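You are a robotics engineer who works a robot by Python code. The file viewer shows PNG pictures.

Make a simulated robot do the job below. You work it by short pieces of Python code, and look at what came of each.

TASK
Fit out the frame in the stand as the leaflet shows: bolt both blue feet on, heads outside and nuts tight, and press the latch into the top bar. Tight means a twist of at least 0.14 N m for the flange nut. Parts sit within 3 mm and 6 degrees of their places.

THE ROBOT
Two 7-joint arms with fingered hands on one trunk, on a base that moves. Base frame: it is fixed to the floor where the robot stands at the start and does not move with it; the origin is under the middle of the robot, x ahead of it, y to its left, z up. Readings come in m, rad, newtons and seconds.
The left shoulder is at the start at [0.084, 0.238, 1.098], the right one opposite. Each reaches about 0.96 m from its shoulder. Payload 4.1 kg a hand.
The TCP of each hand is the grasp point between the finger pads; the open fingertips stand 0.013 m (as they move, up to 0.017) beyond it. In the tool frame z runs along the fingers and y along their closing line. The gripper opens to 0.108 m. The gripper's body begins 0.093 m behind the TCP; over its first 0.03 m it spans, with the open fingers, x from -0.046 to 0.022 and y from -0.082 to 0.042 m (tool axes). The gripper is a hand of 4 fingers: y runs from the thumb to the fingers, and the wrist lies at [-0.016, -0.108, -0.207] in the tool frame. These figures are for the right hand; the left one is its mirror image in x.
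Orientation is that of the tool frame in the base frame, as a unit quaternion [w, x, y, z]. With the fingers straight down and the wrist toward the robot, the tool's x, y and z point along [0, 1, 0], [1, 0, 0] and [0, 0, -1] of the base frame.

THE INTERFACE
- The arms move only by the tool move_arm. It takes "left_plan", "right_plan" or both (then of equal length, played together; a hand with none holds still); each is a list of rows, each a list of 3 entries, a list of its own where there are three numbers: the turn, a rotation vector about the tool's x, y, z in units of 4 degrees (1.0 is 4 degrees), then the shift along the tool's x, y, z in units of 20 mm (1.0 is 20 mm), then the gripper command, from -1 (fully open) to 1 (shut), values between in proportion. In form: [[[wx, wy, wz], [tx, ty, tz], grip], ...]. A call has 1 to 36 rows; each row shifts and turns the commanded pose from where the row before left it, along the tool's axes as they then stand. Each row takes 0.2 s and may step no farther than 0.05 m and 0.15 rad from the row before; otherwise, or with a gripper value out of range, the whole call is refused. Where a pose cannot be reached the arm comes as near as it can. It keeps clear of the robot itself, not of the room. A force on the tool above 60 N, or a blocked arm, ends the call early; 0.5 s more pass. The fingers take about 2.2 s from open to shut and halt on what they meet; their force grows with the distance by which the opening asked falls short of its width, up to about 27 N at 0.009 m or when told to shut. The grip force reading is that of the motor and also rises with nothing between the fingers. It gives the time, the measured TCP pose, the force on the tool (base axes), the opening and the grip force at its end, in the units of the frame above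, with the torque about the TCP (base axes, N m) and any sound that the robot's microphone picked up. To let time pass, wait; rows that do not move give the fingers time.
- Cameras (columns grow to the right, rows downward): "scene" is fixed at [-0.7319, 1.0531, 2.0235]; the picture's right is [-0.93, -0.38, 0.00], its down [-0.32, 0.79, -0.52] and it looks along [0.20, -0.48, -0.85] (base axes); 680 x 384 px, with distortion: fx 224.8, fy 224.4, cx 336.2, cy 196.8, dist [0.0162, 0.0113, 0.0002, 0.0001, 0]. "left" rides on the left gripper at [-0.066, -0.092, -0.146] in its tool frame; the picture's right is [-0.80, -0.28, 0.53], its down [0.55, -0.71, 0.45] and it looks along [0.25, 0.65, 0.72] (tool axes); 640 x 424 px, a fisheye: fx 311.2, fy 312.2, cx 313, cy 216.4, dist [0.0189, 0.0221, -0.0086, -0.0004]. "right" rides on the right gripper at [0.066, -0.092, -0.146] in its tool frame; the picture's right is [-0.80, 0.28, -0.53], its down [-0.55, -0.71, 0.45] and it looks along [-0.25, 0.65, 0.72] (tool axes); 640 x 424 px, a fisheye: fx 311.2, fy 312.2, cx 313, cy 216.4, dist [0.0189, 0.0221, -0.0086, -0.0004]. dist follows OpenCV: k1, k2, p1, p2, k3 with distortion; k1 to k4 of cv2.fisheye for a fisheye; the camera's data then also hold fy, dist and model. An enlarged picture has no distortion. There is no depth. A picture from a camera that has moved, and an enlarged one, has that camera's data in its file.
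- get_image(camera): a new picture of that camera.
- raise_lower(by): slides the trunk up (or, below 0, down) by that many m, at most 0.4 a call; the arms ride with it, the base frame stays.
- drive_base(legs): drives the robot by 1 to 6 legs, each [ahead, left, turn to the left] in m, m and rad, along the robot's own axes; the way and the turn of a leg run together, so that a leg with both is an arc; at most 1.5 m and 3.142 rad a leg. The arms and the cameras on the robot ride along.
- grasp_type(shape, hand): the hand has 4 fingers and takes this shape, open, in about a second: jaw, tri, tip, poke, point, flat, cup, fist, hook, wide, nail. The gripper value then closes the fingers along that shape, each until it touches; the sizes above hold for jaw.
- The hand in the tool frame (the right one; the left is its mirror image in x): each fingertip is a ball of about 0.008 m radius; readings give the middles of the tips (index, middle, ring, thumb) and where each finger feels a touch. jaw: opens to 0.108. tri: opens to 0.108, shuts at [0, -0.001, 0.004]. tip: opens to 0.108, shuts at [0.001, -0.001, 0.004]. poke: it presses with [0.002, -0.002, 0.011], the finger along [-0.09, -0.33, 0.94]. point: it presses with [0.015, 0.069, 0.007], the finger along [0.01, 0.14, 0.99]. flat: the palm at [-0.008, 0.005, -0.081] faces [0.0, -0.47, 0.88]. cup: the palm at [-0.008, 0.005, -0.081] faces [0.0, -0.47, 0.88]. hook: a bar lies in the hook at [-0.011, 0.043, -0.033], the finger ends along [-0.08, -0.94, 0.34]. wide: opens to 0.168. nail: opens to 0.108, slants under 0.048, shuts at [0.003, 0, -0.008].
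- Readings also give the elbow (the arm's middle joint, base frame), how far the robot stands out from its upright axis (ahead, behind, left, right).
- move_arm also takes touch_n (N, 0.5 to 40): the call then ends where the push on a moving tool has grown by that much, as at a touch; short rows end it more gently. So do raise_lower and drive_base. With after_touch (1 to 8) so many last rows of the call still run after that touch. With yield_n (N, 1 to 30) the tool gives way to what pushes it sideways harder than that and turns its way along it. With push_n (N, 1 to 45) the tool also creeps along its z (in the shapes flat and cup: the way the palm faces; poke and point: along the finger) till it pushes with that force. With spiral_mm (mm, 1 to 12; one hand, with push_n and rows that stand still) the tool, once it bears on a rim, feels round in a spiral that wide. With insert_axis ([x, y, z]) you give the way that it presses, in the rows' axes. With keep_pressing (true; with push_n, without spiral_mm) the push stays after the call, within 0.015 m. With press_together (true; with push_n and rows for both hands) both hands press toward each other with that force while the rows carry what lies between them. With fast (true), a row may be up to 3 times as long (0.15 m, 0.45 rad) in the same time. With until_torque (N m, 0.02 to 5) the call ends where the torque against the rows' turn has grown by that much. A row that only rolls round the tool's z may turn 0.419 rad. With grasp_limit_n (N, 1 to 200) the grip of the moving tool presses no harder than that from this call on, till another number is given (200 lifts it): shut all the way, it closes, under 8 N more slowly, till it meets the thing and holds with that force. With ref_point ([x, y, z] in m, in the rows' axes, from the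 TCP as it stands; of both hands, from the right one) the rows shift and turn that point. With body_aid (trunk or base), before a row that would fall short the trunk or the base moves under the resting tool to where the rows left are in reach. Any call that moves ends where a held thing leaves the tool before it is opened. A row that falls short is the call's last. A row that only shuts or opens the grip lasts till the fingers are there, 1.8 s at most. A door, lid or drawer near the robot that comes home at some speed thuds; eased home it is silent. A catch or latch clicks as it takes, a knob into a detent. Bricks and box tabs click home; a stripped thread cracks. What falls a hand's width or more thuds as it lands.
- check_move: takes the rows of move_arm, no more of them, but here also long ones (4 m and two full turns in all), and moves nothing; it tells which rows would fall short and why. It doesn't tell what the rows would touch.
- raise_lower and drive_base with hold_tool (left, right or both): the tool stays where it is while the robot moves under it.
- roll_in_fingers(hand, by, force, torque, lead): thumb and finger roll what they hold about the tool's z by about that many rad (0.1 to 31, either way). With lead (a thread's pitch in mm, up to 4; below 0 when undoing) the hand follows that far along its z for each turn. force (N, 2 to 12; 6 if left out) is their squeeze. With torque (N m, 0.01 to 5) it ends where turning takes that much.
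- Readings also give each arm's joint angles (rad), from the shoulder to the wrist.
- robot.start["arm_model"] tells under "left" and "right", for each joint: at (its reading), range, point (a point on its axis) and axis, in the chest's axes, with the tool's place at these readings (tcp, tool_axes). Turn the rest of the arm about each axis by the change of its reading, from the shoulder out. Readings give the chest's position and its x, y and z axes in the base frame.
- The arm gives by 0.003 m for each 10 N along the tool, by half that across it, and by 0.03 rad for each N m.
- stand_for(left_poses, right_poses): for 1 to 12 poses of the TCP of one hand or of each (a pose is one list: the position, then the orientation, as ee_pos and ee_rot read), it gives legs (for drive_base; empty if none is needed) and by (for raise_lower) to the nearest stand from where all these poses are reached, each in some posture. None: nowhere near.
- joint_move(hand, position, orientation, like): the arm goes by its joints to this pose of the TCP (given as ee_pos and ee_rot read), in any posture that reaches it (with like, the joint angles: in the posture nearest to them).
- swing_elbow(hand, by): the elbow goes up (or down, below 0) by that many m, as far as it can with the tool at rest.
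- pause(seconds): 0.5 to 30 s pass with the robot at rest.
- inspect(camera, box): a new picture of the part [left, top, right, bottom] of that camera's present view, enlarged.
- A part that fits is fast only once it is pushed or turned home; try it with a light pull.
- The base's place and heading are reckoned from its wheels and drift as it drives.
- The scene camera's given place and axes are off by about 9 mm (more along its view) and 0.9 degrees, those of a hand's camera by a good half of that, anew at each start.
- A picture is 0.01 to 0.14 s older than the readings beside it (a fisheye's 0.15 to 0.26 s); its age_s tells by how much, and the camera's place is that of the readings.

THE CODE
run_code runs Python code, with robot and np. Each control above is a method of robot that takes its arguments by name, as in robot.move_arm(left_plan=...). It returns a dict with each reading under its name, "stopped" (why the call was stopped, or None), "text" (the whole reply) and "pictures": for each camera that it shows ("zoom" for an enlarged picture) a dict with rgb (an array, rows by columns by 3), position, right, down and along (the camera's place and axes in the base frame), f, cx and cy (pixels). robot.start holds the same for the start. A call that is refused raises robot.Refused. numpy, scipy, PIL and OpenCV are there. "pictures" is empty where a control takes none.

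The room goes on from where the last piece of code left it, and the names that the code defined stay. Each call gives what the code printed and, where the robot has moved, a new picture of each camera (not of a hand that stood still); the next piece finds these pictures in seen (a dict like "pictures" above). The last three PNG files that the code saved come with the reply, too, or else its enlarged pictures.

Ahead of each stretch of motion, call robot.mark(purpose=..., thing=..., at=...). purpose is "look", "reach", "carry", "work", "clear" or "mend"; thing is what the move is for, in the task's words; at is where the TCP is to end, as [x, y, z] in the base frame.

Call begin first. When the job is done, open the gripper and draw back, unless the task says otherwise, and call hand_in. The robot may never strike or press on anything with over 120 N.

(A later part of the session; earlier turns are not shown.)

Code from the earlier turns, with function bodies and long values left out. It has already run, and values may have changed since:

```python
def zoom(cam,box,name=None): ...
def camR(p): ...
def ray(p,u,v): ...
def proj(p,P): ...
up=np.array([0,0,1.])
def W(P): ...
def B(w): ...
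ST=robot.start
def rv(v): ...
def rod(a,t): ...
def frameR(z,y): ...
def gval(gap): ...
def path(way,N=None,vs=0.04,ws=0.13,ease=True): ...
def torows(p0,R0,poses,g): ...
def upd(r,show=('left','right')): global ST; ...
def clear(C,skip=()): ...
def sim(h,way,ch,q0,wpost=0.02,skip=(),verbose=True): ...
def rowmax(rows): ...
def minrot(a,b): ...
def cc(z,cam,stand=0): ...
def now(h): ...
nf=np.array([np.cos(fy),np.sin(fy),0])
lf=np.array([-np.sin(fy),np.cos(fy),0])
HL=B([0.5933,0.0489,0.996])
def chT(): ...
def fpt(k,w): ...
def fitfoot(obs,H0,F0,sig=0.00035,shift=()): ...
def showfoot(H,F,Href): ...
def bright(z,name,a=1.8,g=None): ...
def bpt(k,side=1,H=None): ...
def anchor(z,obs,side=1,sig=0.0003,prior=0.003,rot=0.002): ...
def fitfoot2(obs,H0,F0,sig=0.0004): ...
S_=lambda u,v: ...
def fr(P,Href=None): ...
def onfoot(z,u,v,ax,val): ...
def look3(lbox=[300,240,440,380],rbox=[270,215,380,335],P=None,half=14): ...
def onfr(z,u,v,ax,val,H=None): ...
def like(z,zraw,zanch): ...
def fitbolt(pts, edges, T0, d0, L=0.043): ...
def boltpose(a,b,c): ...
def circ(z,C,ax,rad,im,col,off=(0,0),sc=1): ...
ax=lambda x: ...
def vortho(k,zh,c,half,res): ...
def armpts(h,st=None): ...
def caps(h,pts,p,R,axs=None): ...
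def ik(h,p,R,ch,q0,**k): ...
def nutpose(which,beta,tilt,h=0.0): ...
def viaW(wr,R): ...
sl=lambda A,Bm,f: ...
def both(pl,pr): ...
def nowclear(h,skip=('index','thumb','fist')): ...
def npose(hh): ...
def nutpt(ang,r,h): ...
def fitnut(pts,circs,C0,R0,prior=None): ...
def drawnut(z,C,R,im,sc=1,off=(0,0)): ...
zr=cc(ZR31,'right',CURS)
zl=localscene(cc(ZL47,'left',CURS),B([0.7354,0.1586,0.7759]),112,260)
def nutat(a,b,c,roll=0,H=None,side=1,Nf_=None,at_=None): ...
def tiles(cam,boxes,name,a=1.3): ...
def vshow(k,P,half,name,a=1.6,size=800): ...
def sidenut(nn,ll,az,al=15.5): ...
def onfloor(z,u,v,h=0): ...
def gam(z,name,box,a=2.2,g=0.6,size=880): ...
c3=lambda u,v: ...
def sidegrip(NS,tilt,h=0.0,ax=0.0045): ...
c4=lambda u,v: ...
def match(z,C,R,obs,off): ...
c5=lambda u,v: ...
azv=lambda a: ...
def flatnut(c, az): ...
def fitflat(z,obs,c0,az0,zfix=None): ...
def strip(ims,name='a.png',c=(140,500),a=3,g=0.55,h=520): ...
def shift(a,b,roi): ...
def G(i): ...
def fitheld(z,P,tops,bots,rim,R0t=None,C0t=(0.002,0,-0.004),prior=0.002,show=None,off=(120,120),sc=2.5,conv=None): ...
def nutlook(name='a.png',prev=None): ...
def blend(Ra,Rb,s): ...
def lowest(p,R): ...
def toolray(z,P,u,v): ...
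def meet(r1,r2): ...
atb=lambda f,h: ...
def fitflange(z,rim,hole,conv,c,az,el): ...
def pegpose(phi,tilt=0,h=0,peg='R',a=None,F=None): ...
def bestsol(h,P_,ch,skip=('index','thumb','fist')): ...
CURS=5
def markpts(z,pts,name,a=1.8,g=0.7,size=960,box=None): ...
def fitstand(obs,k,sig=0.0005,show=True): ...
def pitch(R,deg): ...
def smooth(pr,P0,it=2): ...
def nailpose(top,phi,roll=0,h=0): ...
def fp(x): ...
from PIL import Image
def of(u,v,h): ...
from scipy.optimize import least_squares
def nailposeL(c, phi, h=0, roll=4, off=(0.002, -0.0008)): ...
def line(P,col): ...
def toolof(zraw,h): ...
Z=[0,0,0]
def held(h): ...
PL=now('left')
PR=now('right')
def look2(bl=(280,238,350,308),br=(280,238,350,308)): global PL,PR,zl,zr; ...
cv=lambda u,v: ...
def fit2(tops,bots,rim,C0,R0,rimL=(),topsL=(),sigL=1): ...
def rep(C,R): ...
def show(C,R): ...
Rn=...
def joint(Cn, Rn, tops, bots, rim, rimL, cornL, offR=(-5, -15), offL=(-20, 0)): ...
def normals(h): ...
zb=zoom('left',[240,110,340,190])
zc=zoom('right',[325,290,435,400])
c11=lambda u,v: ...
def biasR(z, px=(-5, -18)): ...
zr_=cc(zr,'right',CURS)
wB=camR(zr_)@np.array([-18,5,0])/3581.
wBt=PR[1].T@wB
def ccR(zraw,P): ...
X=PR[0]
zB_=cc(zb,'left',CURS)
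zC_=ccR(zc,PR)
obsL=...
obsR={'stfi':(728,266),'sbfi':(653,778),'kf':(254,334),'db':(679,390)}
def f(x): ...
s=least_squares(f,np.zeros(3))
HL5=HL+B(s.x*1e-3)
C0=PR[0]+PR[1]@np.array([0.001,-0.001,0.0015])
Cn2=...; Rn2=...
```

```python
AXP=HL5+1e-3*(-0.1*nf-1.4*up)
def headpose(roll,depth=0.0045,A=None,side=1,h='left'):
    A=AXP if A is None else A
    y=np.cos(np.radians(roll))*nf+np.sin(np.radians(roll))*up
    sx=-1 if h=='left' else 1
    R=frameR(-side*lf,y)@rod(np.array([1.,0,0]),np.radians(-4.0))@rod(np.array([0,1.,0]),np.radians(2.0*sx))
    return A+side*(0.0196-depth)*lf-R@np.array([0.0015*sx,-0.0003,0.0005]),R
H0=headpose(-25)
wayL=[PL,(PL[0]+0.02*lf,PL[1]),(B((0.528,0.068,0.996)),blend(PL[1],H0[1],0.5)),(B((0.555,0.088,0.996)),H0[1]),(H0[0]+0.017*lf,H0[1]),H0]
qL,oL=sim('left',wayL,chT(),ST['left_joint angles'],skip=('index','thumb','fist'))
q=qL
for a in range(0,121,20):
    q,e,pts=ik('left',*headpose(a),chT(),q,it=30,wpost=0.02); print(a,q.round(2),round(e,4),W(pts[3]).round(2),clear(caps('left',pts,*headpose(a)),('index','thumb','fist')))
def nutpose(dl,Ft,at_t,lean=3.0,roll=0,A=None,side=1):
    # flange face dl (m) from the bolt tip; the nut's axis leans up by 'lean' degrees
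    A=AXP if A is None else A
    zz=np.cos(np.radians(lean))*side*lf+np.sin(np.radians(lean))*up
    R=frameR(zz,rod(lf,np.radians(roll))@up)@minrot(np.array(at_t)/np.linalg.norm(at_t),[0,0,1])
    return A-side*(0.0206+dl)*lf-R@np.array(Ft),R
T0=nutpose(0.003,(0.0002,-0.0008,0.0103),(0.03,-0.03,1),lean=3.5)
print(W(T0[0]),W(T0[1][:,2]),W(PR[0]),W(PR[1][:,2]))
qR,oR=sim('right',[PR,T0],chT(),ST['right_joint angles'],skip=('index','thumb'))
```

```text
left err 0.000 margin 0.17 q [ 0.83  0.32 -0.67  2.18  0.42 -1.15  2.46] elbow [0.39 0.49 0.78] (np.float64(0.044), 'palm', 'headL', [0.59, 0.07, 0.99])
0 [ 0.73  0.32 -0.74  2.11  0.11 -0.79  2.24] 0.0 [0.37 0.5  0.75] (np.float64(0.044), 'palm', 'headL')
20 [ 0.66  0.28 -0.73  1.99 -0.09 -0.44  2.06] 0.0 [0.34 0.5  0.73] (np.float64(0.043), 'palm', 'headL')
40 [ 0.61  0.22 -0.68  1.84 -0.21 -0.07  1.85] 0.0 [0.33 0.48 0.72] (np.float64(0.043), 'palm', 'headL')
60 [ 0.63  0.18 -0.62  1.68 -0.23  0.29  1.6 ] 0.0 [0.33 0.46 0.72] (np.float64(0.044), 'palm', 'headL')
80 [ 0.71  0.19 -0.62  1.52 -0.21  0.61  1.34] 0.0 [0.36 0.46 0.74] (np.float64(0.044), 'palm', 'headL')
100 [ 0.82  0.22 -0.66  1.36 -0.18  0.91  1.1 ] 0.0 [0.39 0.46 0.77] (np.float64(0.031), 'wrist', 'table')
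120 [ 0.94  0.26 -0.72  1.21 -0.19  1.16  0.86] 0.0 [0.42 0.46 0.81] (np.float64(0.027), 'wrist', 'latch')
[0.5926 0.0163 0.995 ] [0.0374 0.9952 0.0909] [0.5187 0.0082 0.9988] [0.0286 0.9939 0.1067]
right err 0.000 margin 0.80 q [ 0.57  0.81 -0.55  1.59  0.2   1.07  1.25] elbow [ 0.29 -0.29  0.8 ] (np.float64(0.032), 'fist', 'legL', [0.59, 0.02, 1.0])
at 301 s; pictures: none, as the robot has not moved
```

```python
robot.mark(purpose="carry",thing="flange nut to the left foot's bolt",at=[float(x) for x in T0[0]])
pl=[PL]+[(PL[0]+0.006*lf,PL[1])]+path([(PL[0]+0.006*lf,PL[1])]+wayL[1:5],7,ease=False)+[(H0[0]+0.006*lf,H0[1]),H0,H0,H0]
gl=[gval(0.024)]*(len(pl)-1)+[1.0]
pr=[PR]*3+path([PR,(T0[0]-0.001*lf-0.012*nf,T0[1]),T0],7)+[T0]*3
rl=torows(*PL,pl,gl); rr=torows(*PR,pr,1.0); print(len(rl),len(rr),rowmax(rl),rowmax(rr))
r=upd(robot.move_arm(left_plan=rl,right_plan=rr))
print(ST['left_fingertips'],ST['right_fingertips']); normals('right')
look2(bl=(285,238,375,328),br=(285,238,355,308))
```

```text
13 13 (np.float64(0.044906860970851524), np.float64(0.017068527601434205)) (np.float64(0.03874878058827633), np.float64(0.01242179459002421))
t 305.5 stopped: None
left W [0.5743 0.0765 0.9934] F(W) [ 1.1533  2.9051 -0.6   ] T(W) [-0.0146 -0.0169  0.    ] gap 0.005 gf 5.1 elbowW [0.362  0.4904 0.7796] q [0.819, 0.288, -0.653, 2.189, 0.412, -1.182, 2.428]
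right W [0.5759 0.0248 0.9936] F(W) [ 0.4332 -0.7296 -0.3   ] T(W) [ 0.0243  0.0144 -0.02  ] gap 0.0065 gf 2.7 elbowW [ 0.2711 -0.2803  0.8014] q [0.565, 0.815, -0.541, 1.6, 0.185, 1.073, 1.251]
  > left_touch: [[-0.0016, 0.0055, -0.0017], -, -, [0.001, -0.0068, -0.0009]]
  > right_touch: [[0.001, 0.0054, 0.0048], -, -, [0.0008, -0.0077, 0.004]]
  > left joints allow a turn about the tool's z of: [6.283, -1.222]
  > right joints allow a turn about the tool's z of: [1.92, -5.236]
[[-0.0033, 0.0091, -0.0079], [0.0088, -0.0038, -0.0566], [0.0271, -0.0072, -0.0647], [-0.0008, -0.0117, -0.0099]] [[0.001, 0.01, 0.0049], [-0.0085, -0.0035, -0.057], [-0.0269, -0.0067, -0.065], [-0.0001, -0.0152, 0.0038]]
right 0 [ 0.  -4.6 -0.1] axial tilt -1.0 side 0.0
right 3 [0.9 7.5 0.2] axial tilt 2.0 side 7.0
at 305 s; pictures: scene, right, left, a.png, b.png
```

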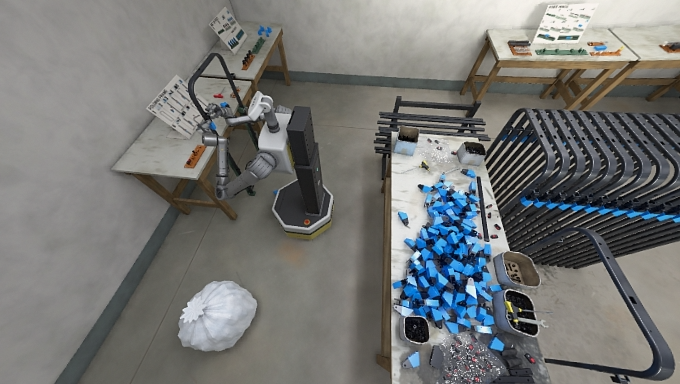

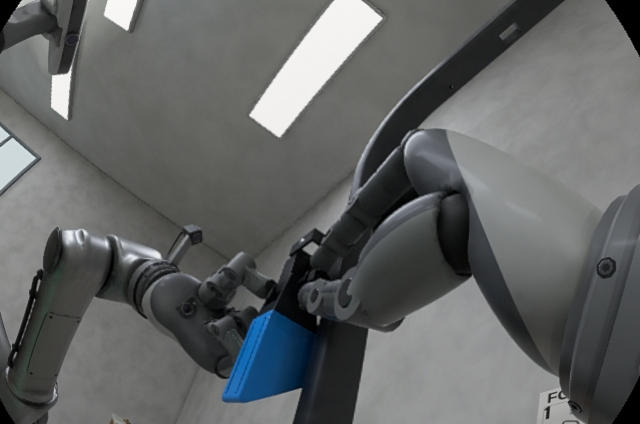

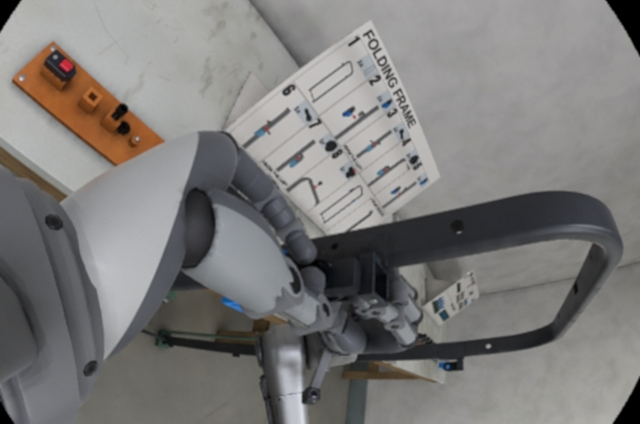

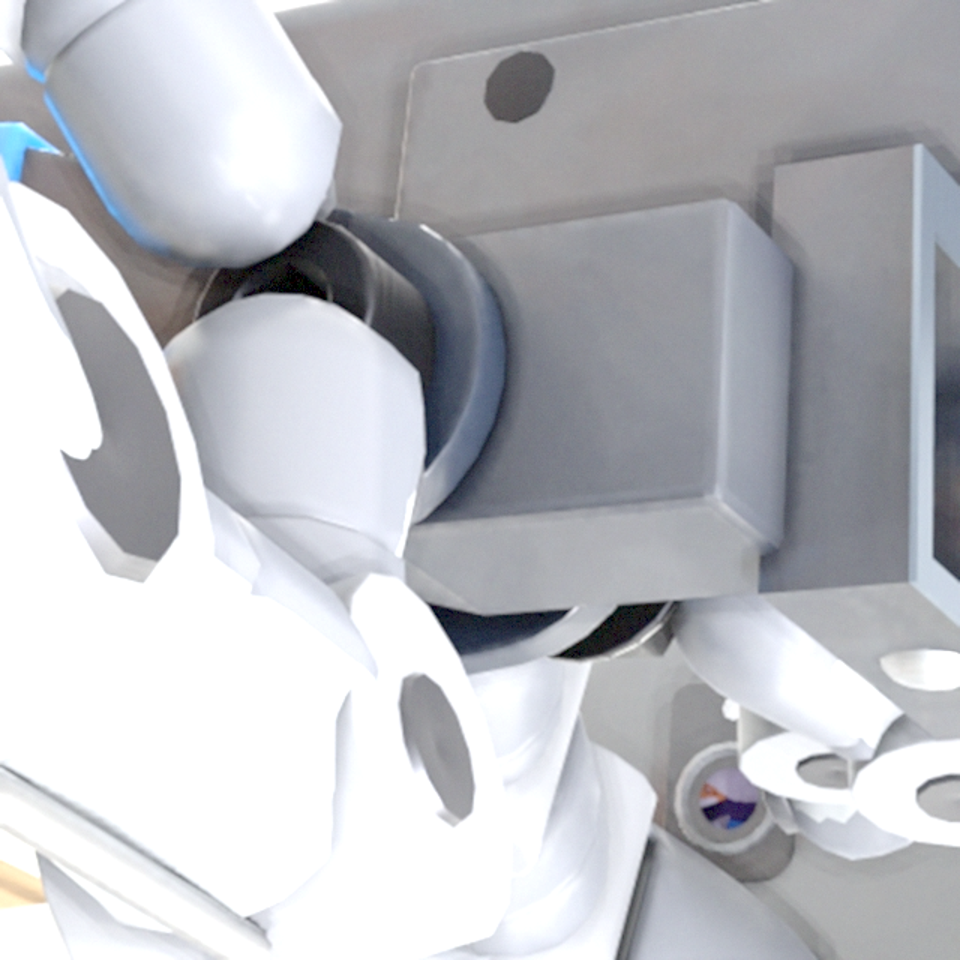

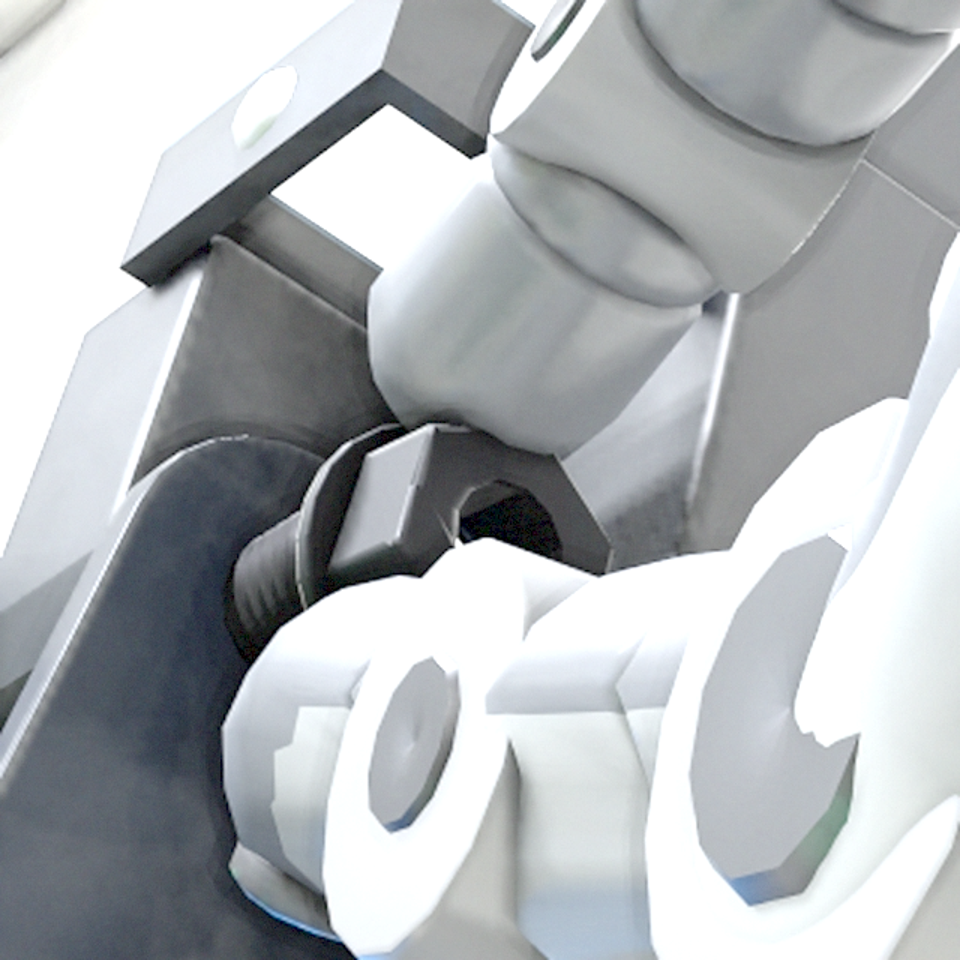

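```python
zR=cc(zr,'right',CURS); zLc=cc(zl,'left',CURS)
C0=PR[0]+PR[1]@np.array([0.0,-0.001,0.0032]); 
x0=PR[1]@np.array([np.cos(0.42),np.sin(0.42),0]); R0=np.stack([x0,np.cross(PR[1][:,2],x0),PR[1][:,2]],1)
Cn3,Rn3=joint(C0,R0,[(398,541),(434,424),(610,553)],[(332,569),(366,456)],[(298,540),(300,590),(320,470),(360,436),(400,425)],[(553,657),(600,657),(640,640),(668,612)],[],offR=(-5,-18),offL=(-12,0))
rep(Cn3,Rn3); print('flange rel hole',fr(Cn3+0.0068*Rn3[:,2],HL5))
zRb=ccR(zr,PR)
obsR={'bb':(383,69),'ab':(121,267),'kf':(85,335),'stfi':None}
for k_,p in obsR.items():
    if p: print(k_,(proj(zRb,[bpt(k_,1,HL5)])[0]+0.5)*1.5-np.array(p))
for k_,p in {'kb':(727,201),'kf':(718,498),'c':(918,146),'a':(913,581)}.items(): print('L',k_,(proj(zLc,[bpt(k_,1,HL5)])[0]+0.5)*1.5-np.array(p))
im=np.array(Image.open('b.png'))
for ll in (-0.0132,-0.0195): circ(zRb,AXP+ll*lf,lf,0.004,im,(255,255,0),(0,0),1.5)
drawnut(zRb,Cn3,Rn3,im,1.5); Image.fromarray(im).save('b.png')
```

```text
res [-0.3 -0.1  0.2  0.4 -0.1  0.1  0.  -0.1  0.1 -1.   0.7 -0.8  0.1  0.1 -0.2  0.7  1.2  0.2 -0.4 -0.4 -0.1  0.   0.2 -0.2 -0.6] scale -0.012
R hex end [-2.5 -0.6  4.2] flange [-1.9 -0.8 10.9] axis [ 0.093 -0.031  0.995] corner az 31.5
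L hex end [-0.4 -2.  46.4] flange [-0.9 -2.1 39.6] axis [-0.06  -0.011 -0.998] corner az 24.0
W axis [-0.059  0.997  0.057] hex end [0.5944 0.0191 0.9951]
flange rel hole [  1.1 -24.3  -1.1]
bb [10.0766 27.1601]
ab [ 7.2843 28.7604]
kf [ 5.46   26.4808]
L kb [ -1.6742 -14.661 ]
L kf [ -9.8726 -25.1158]
L c [ -5.0669 -20.4494]
L a [ -6.2088 -27.2701]
at 305 s; pictures: b.png
```

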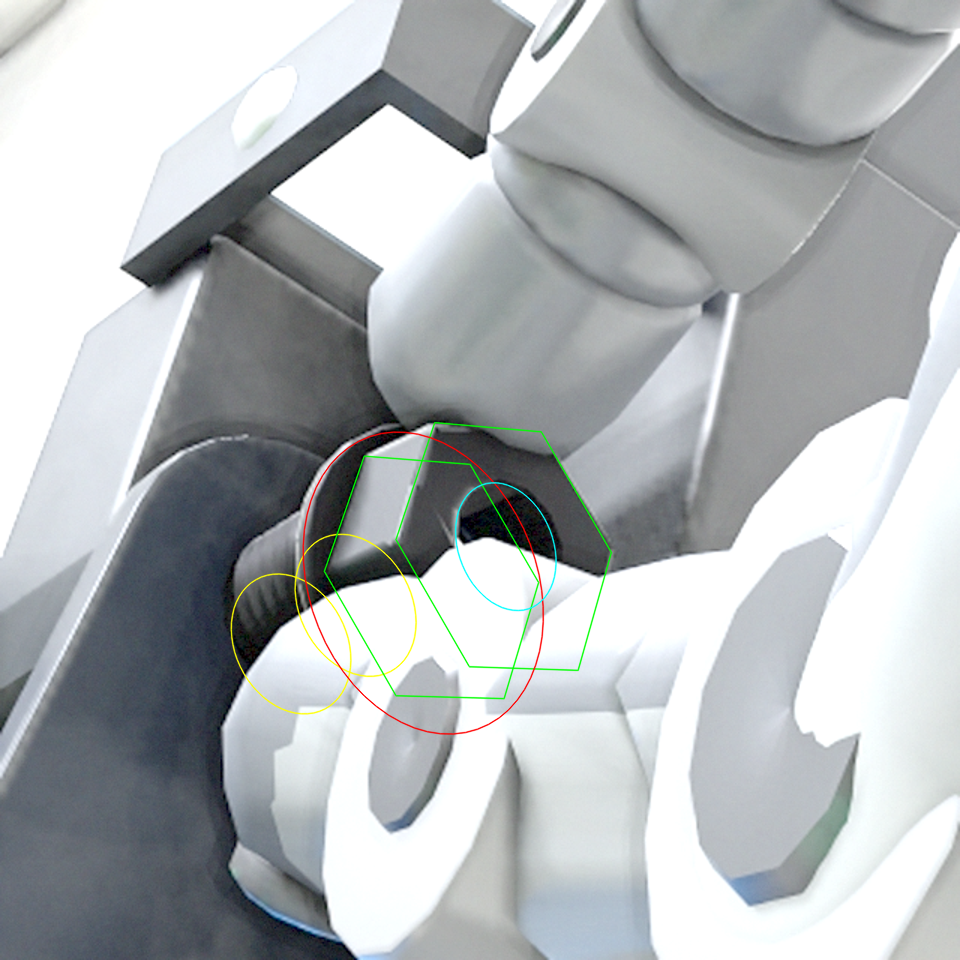

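```python
Cb,Rb=joint(Cn3,Rn3,[(398,541),(434,424),(610,553)],[(332,569),(366,456)],[(298,540),(300,590),(320,470),(360,436),(400,425)],[(553,657),(600,657),(640,640),(668,612)],[],offR=(-13,-45),offL=(6,22))
print('flange rel hole',fr(Cb+0.0068*Rb[:,2],HL5),'axis',W(Rb[:,2]))
# bolt: outline points where it leaves the ear, and its upper edge
def fb(x):
    A=HL5+1e-3*(x[0]*nf+x[1]*up); r=[]
    for u,v in [(233,575),(232,605),(245,645),(250,545)]:
        o,d=ray(zR,*cv(u+13,v+45)); q=A-0.0132*lf; X=o+d*((q-o)@lf)/(d@lf); r.append((np.linalg.norm(X-q)-0.004)/0.0003)
    for u,v in [(265,533),(296,514)]:
        o,d=ray(zR,*cv(u+13,v+45)); c_=np.cross(d,lf); c_/=np.linalg.norm(c_); r.append((abs((A-o)@c_)-0.004)/0.0002)
    return r
s=least_squares(fb,[0,-1.4]); print('bolt axis',s.x,s.fun.round(1))
```

```text
res [-0.4 -0.1  0.3  0.2 -0.1  0.  -0.   0.  -0.  -1.   0.7 -0.8  0.1  0.2 -0.4  0.8  1.2  0.3 -0.3 -0.2  0.3  0.1 -0.1 -0.6 -0.5] scale -0.011
flange rel hole [  2.5 -23.5  -1.7] axis [-0.0525  0.9976  0.0452]
bolt axis [ 0.0506 -0.5445] [-0.5 -0.3  0.6 -0.2  0.3  0.2]
at 305 s; pictures: none, as the robot has not moved
```

```python
Ft=PR[1].T@(Cn3+0.0068*Rn3[:,2]-PR[0])
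Fw=PR[0]+PR[1]@Ft+1e-3*(-2.3*nf+1.25*up)
Rq=rod(up,np.radians(-2.5))@rod(nf,np.radians(-0.7))@PR[1]
poses=[(Fw+d*1e-3*lf-Rq@Ft,Rq) for d in (0.3,1.2,2.2,3.0,3.8,4.6,5.4,6.2)]
robot.mark(purpose="work",thing="flange nut onto the left foot's bolt",at=[float(x) for x in poses[-1][0]])
p0=PR
r=upd(robot.move_arm(right_plan=torows(*PR,poses,1.0),touch_n=2))
print(ST['left_fingertips'],ST['right_fingertips']); normals('right')
look2(bl=(285,238,375,328),br=(285,238,355,308))
print('moved',W((PR[0]+PR[1]@Ft-p0[0]-p0[1]@Ft)*1000))
```

```text
t 308.0 stopped: stopped in row 8 (right hand): the force on the tool changed by as much as was asked; the commanded pose now lies on the row's line, as far along as the tool got
left W [0.5741 0.0767 0.9936] F(W) [0.7581 1.3547 0.4   ] T(W) [ 0.0266 -0.0171  0.04  ] gap 0.0065 gf 4.9 elbowW [0.362  0.4904 0.7796] q [0.819, 0.29, -0.651, 2.19, 0.414, -1.18, 2.428]
right W [0.572  0.029  0.9949] F(W) [ 0.4066 -1.2388 -0.1   ] T(W) [ 0.0194 -0.0049 -0.02  ] gap 0.0073 gf 2.7 elbowW [ 0.2648 -0.2866  0.7987] q [0.541, 0.817, -0.522, 1.651, 0.175, 1.007, 1.225]
  > left_touch: [[-0.0025, 0.005, -0.002], -, -, [0.0008, -0.0054, -0.0019]]
  > right_touch: [[0.0014, 0.0053, 0.0046], -, -, [0.0001, -0.0078, 0.0047]]
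  > right joints allow a turn about the tool's z of: [4.189, -5.236]
  > stopped in row 8 (right hand): the force on the tool changed by as much as was asked; the commanded pose now lies on the row's line, as far along as the tool got
[[-0.0033, 0.0091, -0.0079], [0.0093, -0.0026, -0.0614], [0.0264, -0.0051, -0.0693], [-0.0024, -0.012, -0.0087]] [[0.001, 0.01, 0.0049], [-0.0085, -0.0035, -0.057], [-0.0269, -0.0067, -0.065], [0.0007, -0.0143, 0.003]]
right 0 [ 0.4 -4.7 -0.3] axial tilt -4.0 side 5.0
right 3 [-0.6  6.5  1.7] axial tilt 15.0 side -5.0
moved [-2.0764  5.9634  1.1073]
at 308 s; pictures: scene, right, a.png, b.png
```

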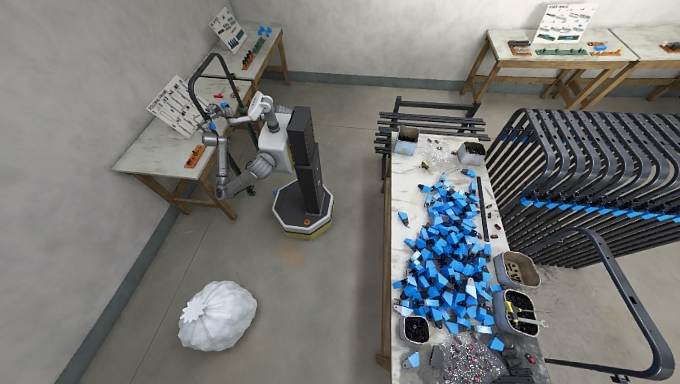

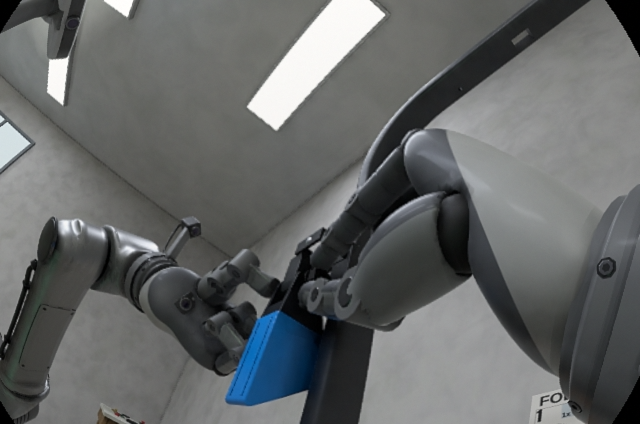

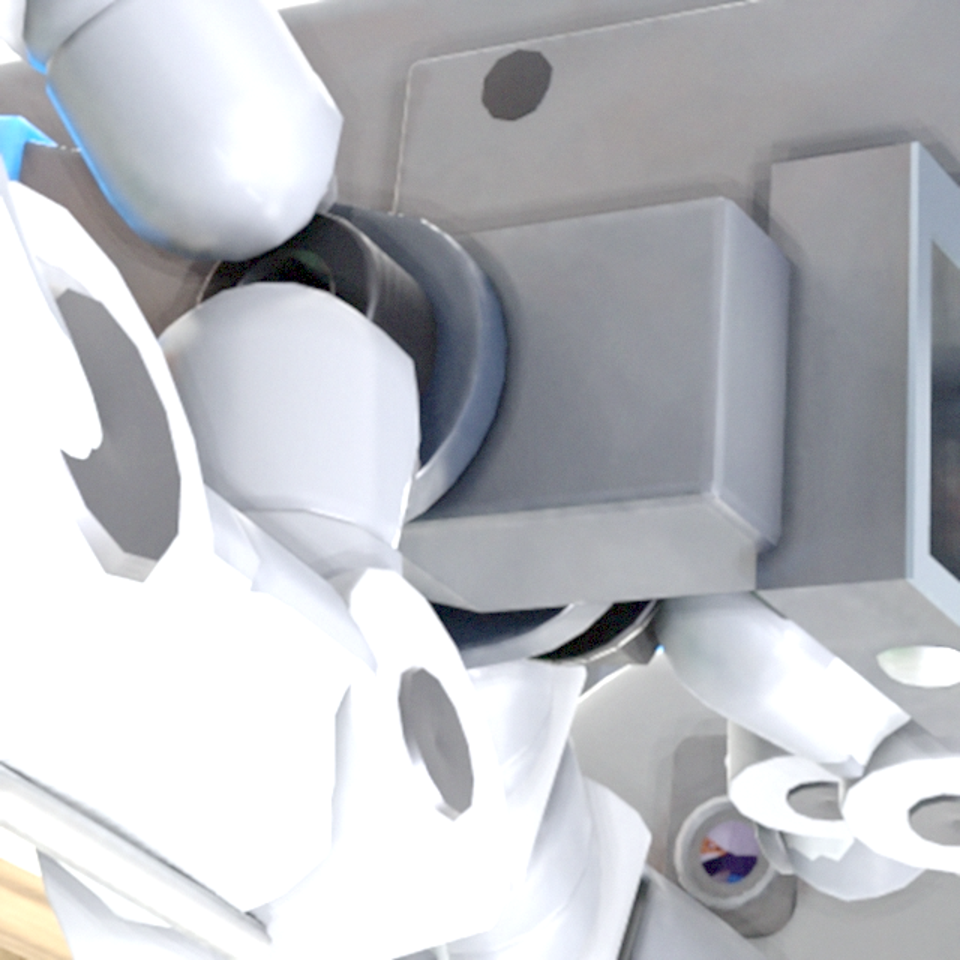

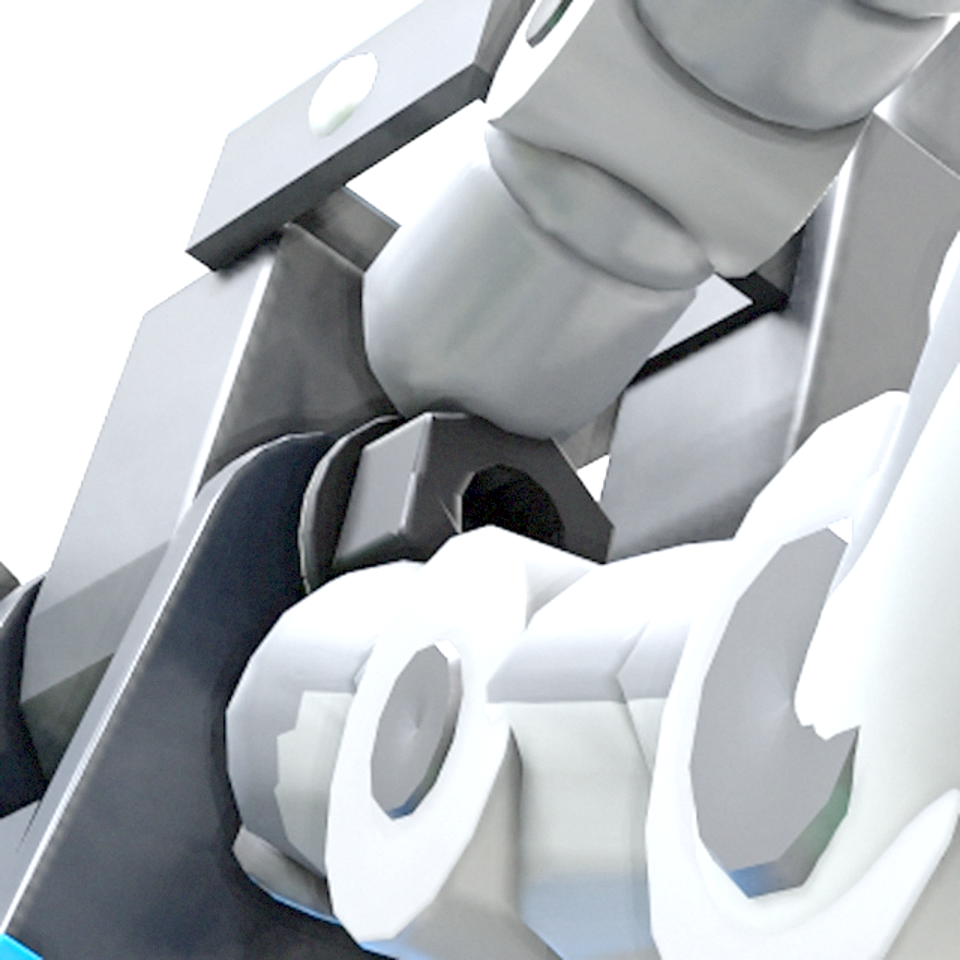

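```python
zR=cc(zr,'right',CURS); zLc=cc(zl,'left',CURS)
def offs(z,obs): 
    d=np.array([np.array(p)-((proj(z,[bpt(k_,1,HL5)])[0]+0.5)*1.5-0.5) for k_,p in obs.items()]); print(d.round(0).tolist()); return d.mean(0)
oR=offs(zR,{'bb':(476,62),'ab':(187,250),'kf':(144,316),'db':(786,311)}); oL=offs(zLc,{'kb':(724,198),'kf':(715,495),'c':(915,143),'a':(910,578)})
Cb2,Rb2=joint(Cb+1e-3*(6*lf-2*nf+up),Rb,[(402,532),(432,412),(613,528)],[(336,563),(364,448)],[(300,530),(305,585),(320,462),(360,428),(400,416)],[(537,657),(585,658),(625,638),(652,605)],[],offR=oR,offL=oL)
print('flange rel hole',fr(Cb2+0.0068*Rb2[:,2],HL5),'axis',W(Rb2[:,2]))
```

```text
[[-24.0, -41.0], [-18.0, -41.0], [-15.0, -39.0], [-34.0, -27.0]]
[[-1.0, 13.0], [8.0, 24.0], [3.0, 19.0], [4.0, 26.0]]
res [ -2.8   0.9  -0.1  10.4  -1.2  -2.5 -12.4   0.2   6.2  -5.6   0.9   1.    8.1  -1.9  -0.5   0.9  -1.    2.8   3.3   3.9  -2.8  -0.6   0.7   1.2   2.8] scale 0.056
flange rel hole [ -0.1 -19.3  -2.7] axis [-0.0664  0.9934  0.0933]
at 308 s; pictures: none, as the robot has not moved
```

```python
Ci=PR[0]+PR[1]@np.array([-0.002,-0.0006,0.0035]); Ri=PR[1]@(p0[1].T@Rn3)
Cb2,Rb2=joint(Ci,Ri,[(402,532),(432,412),(613,528)],[(336,563),(364,448)],[(300,530),(305,585),(320,462),(360,428),(400,416)],[(537,657),(585,658),(625,638),(652,605)],[],offR=oR,offL=oL)
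print('flange rel hole',fr(Cb2+0.0068*Rb2[:,2],HL5),'axis',W(Rb2[:,2]))
```

```text
res [-0.5 -0.2  0.5 -0.2  0.1 -0.1  0.1  0.2 -0.4 -0.6  0.7 -0.9  0.1  0.4 -0.5  1.   1.4  0.3 -0.5 -0.3  0.3  0.4 -0.1 -1.5 -0.5] scale -0.01
flange rel hole [  0.3 -18.6   0.2] axis [0.021  0.9998 0.0027]
at 308 s; pictures: none, as the robot has not moved
```

```python
robot.mark(purpose="work",thing="left foot's bolt",at=[float(x) for x in PL[0]])
ct=np.array([-0.0009,-0.0002,-0.001]); Cc=PL[0]+PL[1]@ct
def rollposes(P,ct,axis,degs):
    C=P[0]+P[1]@ct; out=[]
    for a in degs:
        R=rod(axis,np.radians(a))@P[1]; out.append((C-R@ct,R))
    return out
degs=np.r_[4,np.arange(12,117,8),120]
pl=rollposes(PL,ct,-lf,degs); pr=[(PR[0]+lf*0.0007*a/120,PR[1]) for a in degs]
prev=(zl['rgb'],zr['rgb'])
r=upd(robot.move_arm(left_plan=torows(*PL,pl,1.0),right_plan=torows(*PR,pr,1.0),until_torque=0.2))
print(ST['left_fingertips'],ST['right_fingertips']); normals('right')
look2(bl=(270,225,370,325),br=(285,238,355,308))
```

```text
t 311.6 stopped: None
left W [0.5758 0.0788 0.9953] F(W) [3.5853 4.3492 5.4   ] T(W) [-0.0314  0.039  -0.01  ] gap 0.0062 gf 4.6 elbowW [0.3427 0.4463 0.7473] q [0.756, 0.143, -0.541, 1.377, -0.351, 0.88, 1.258]
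right W [0.5719 0.0305 0.9963] F(W) [-2.793 -0.836  1.3  ] T(W) [ 0.0194 -0.0049  0.03  ] gap 0.0068 gf 2.7 elbowW [ 0.2648 -0.2866  0.7987] q [0.541, 0.817, -0.52, 1.655, 0.175, 1.005, 1.225]
  > left_touch: [[-0.0039, 0.0081, -0.0001], -, -, [-0.0021, -0.0052, -0.0002]]
  > right_touch: [[-0.0024, 0.0058, 0.0053], -, -, [-0.0016, -0.0053, 0.0034]]
  > left joints allow a turn about the tool's z of: [6.283, -4.363]
  > right joints allow a turn about the tool's z of: [4.189, -5.236]
[[-0.003, 0.0112, -0.0075], [0.0093, -0.0026, -0.0614], [0.0264, -0.0051, -0.0693], [-0.0014, -0.0105, -0.0102]] [[0.001, 0.0084, 0.004], [-0.0085, -0.0035, -0.057], [-0.0269, -0.0067, -0.065], [-0.0002, -0.0121, 0.0024]]
right 0 [-3.4 -2.6  1.3] axial tilt 27.0 side -53.0
right 3 [-1.4  6.8  1. ] axial tilt 8.0 side -12.0
at 312 s; pictures: scene, left, a.png, b.png
```

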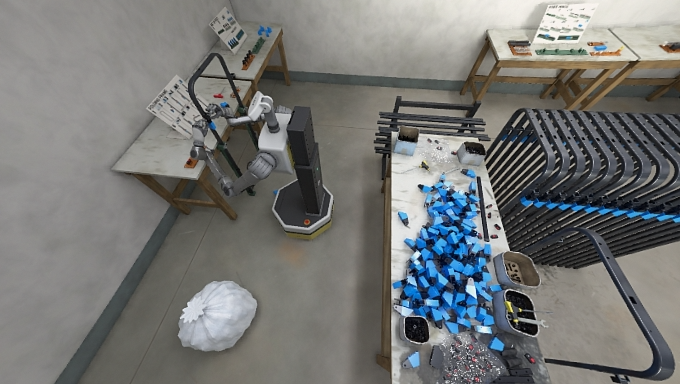

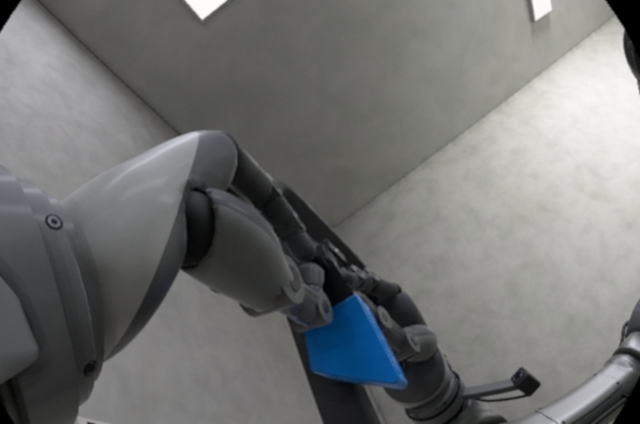

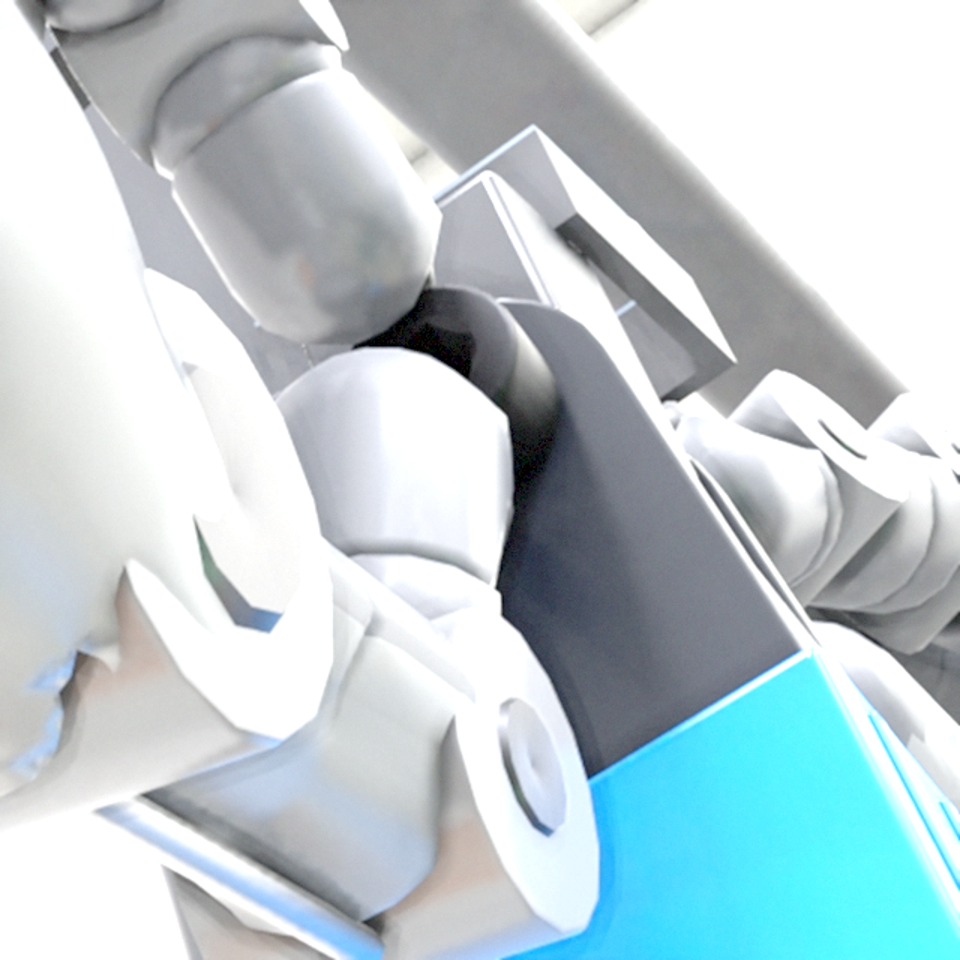

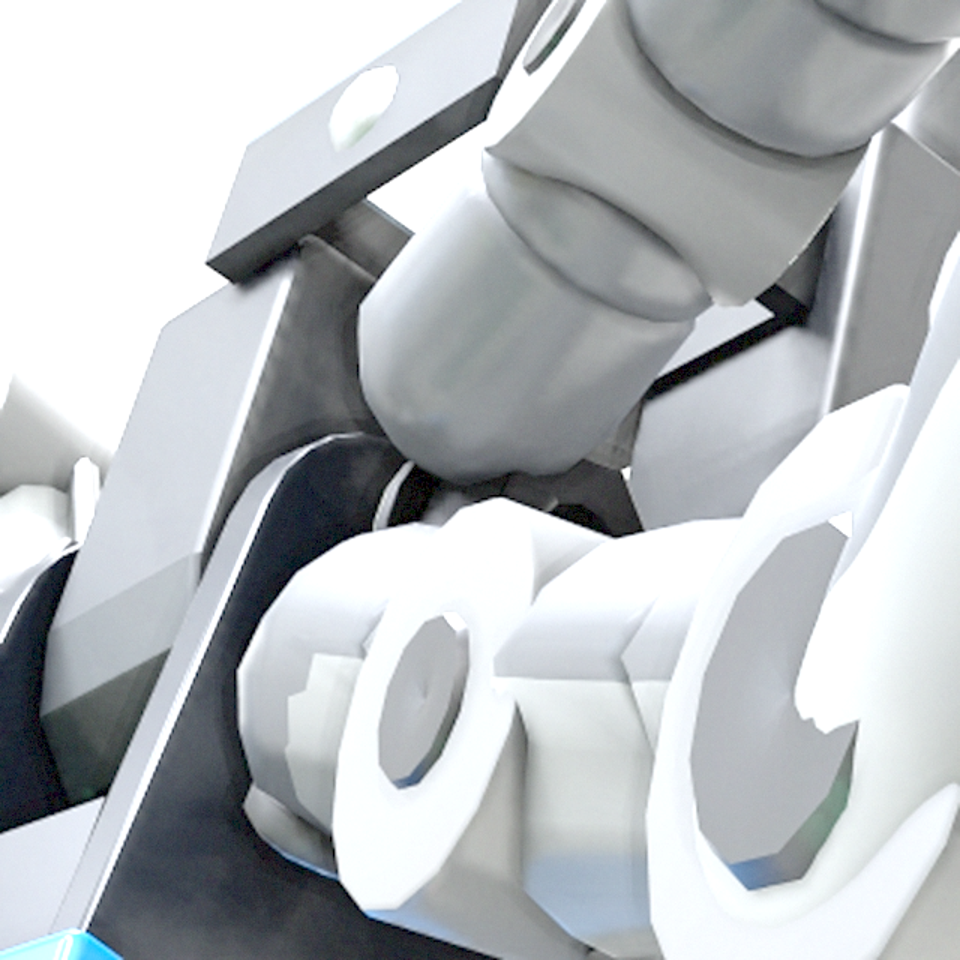

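```python
dL=1e-3*(2.3*nf+2.3*up+0.5*lf); dR=1e-3*(1.2*nf-0.5*up)
r=upd(robot.move_arm(left_plan=torows(*PL,[(PL[0]+dL*s,PL[1]) for s in (0.5,1,1,1)],1.0),right_plan=torows(*PR,[(PR[0]+dR*s,PR[1]) for s in (0.5,1,1,1)],1.0)))
print(ST['left_fingertips'],ST['right_fingertips']); normals('right'); print(W(ST['left_mean force']),W(ST['right_mean force']))
look2(bl=(270,225,370,325),br=(285,238,355,308))
```

```text
t 312.9 stopped: None
left W [0.5775 0.0789 0.9976] F(W) [-0.2261  3.5664  1.5   ] T(W) [-0.0194  0.0049 -0.01  ] gap 0.0045 gf 5.5 elbowW [0.3455 0.4446 0.7541] q [0.764, 0.145, -0.541, 1.37, -0.349, 0.883, 1.26]
right W [0.5733 0.0294 0.9949] F(W) [-2.5764 -1.2008  2.3   ] T(W) [ 0.0239 -0.068  -0.01  ] gap 0.0069 gf 2.8 elbowW [ 0.2619 -0.2824  0.8013] q [0.545, 0.815, -0.522, 1.648, 0.175, 1.009, 1.225]
  > left_touch: [[-0.0049, 0.0065, 0.0005], -, -, [-0.0018, -0.0069, -0.0005]]
  > right_touch: [[-0.0034, 0.0063, 0.0062], -, -, [-0.0016, -0.0045, 0.0036]]
  > left joints allow a turn about the tool's z of: [6.283, -4.363]
  > right joints allow a turn about the tool's z of: [4.189, -5.236]
[[-0.0026, 0.0085, -0.0065], [0.0093, -0.0026, -0.0614], [0.0264, -0.0051, -0.0693], [-0.0013, -0.012, -0.0092]] [[0.0014, 0.009, 0.0047], [-0.0085, -0.0035, -0.057], [-0.0269, -0.0067, -0.065], [-0.0002, -0.0121, 0.0024]]
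right 0 [-4.8 -2.7  1.5] axial tilt 29.0 side -61.0
right 3 [-1.4  7.6  1.2] axial tilt 9.0 side -10.0
[0.2046 3.8797 1.14  ] [-2.9259 -0.7093  1.05  ]
at 313 s; pictures: scene, a.png, b.png
```

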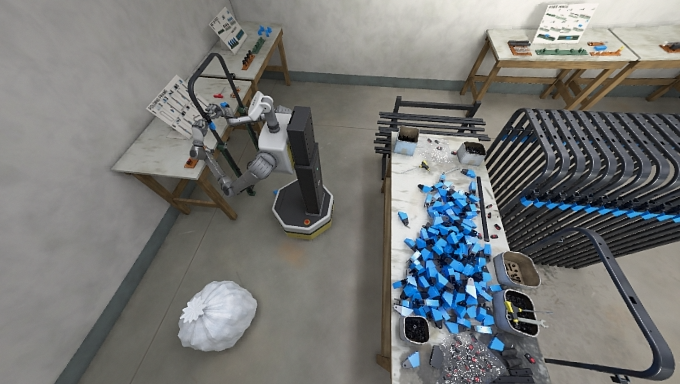

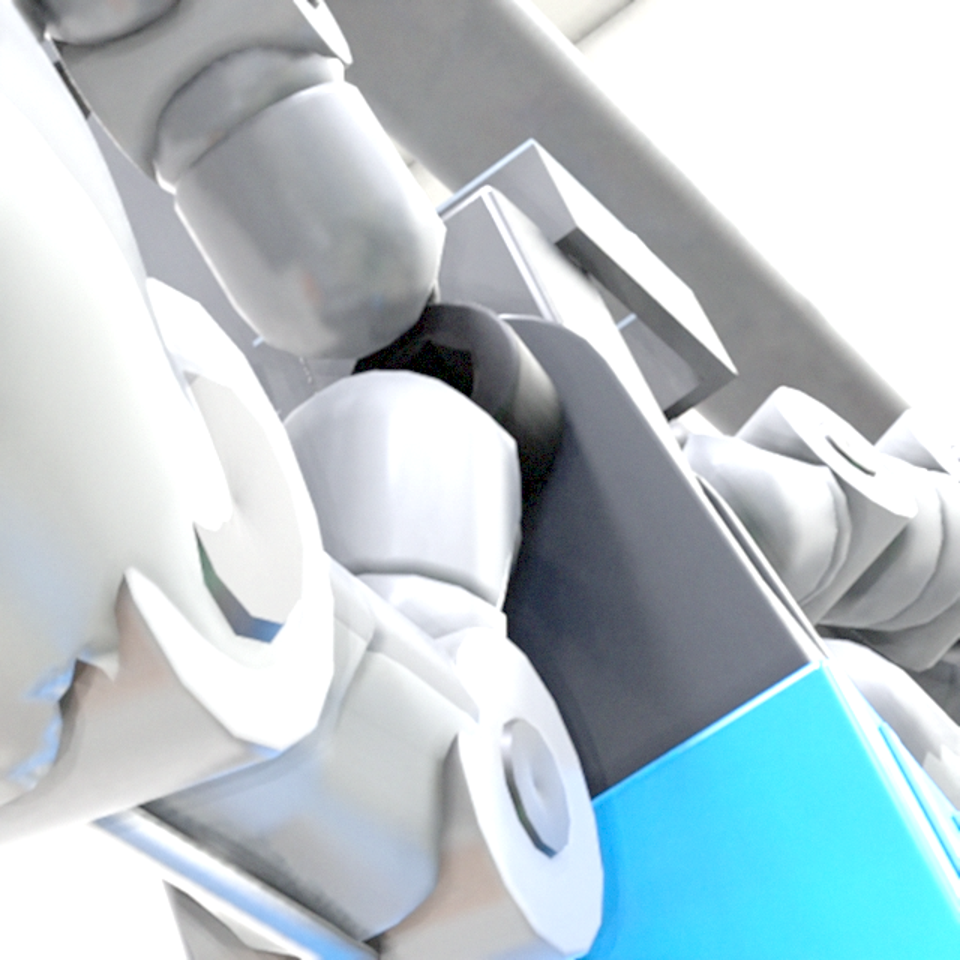

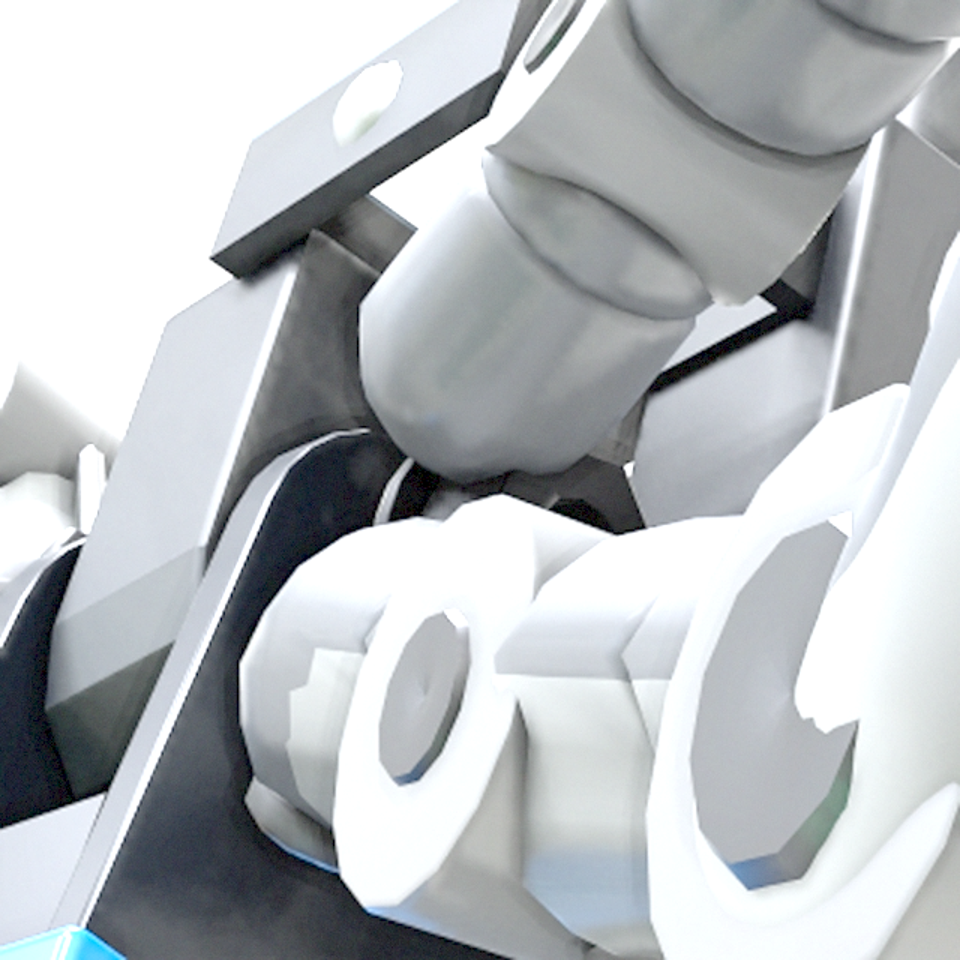

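```python
zR=cc(zr,'right',CURS)
oR=offs(zR,{'ab':(211,258),'kf':(167,323),'db':(814,316)})
def onb(u,v,ll): return onfr(zR,*cv(u-oR[0],v-oR[1]),1,ll,HL5)
for ll in (-17.5,-18.5,-20):
    pts=np.array([onb(u,v,ll-0.4) for u,v in [(375,527),(385,490),(410,460)]])
    s=least_squares(lambda x:np.hypot(pts[:,0]-x[0],pts[:,2]-x[1])-8.55,[3,0])
    ph=np.array([onb(u,v,ll-6.8) for u,v in [(553,510),(565,498),(588,500),(612,530)]])
    s2=least_squares(lambda x:np.hypot(ph[:,0]-x[0],ph[:,2]-x[1])-3.5,[3,0])
    print(ll,'flange',s.x,'hole',s2.x,'corner',onb(620,468,ll-6.8))
pe=np.array([onb(u,v,-12.5) for u,v in [(283,478),(305,450),(335,436),(365,431)]]); print(pe)
zl2=zoom('left',[328,255,368,295]); gam(zl2,'a.png',[0,0,640,640],a=2.5,g=0.55,size=960)
gam(zr,'b.png',[220,250,460,400+90],a=5,g=0.55,size=960)
```

```text
[[-4.0, -9.0], [-1.0, -9.0], [-15.0, 3.0]]
-17.5 flange [3.511  1.3421] hole [4.3008 1.2061] corner [  5.1491 -24.3      8.0586]
-18.5 flange [2.9518 0.5756] hole [3.6539 0.388 ] corner [  4.488  -25.3      7.2188]
-20 flange [ 2.1128 -0.574 ] hole [ 2.6837 -0.8392] corner [  3.4964 -26.8      5.9591]
[[ -8.3185 -12.5      3.5656]
 [ -7.5432 -12.5      5.9794]
 [ -6.0066 -12.5      7.9513]
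 [ -4.2739 -12.5      9.4354]]
at 313 s; pictures: a.png, b.png
```

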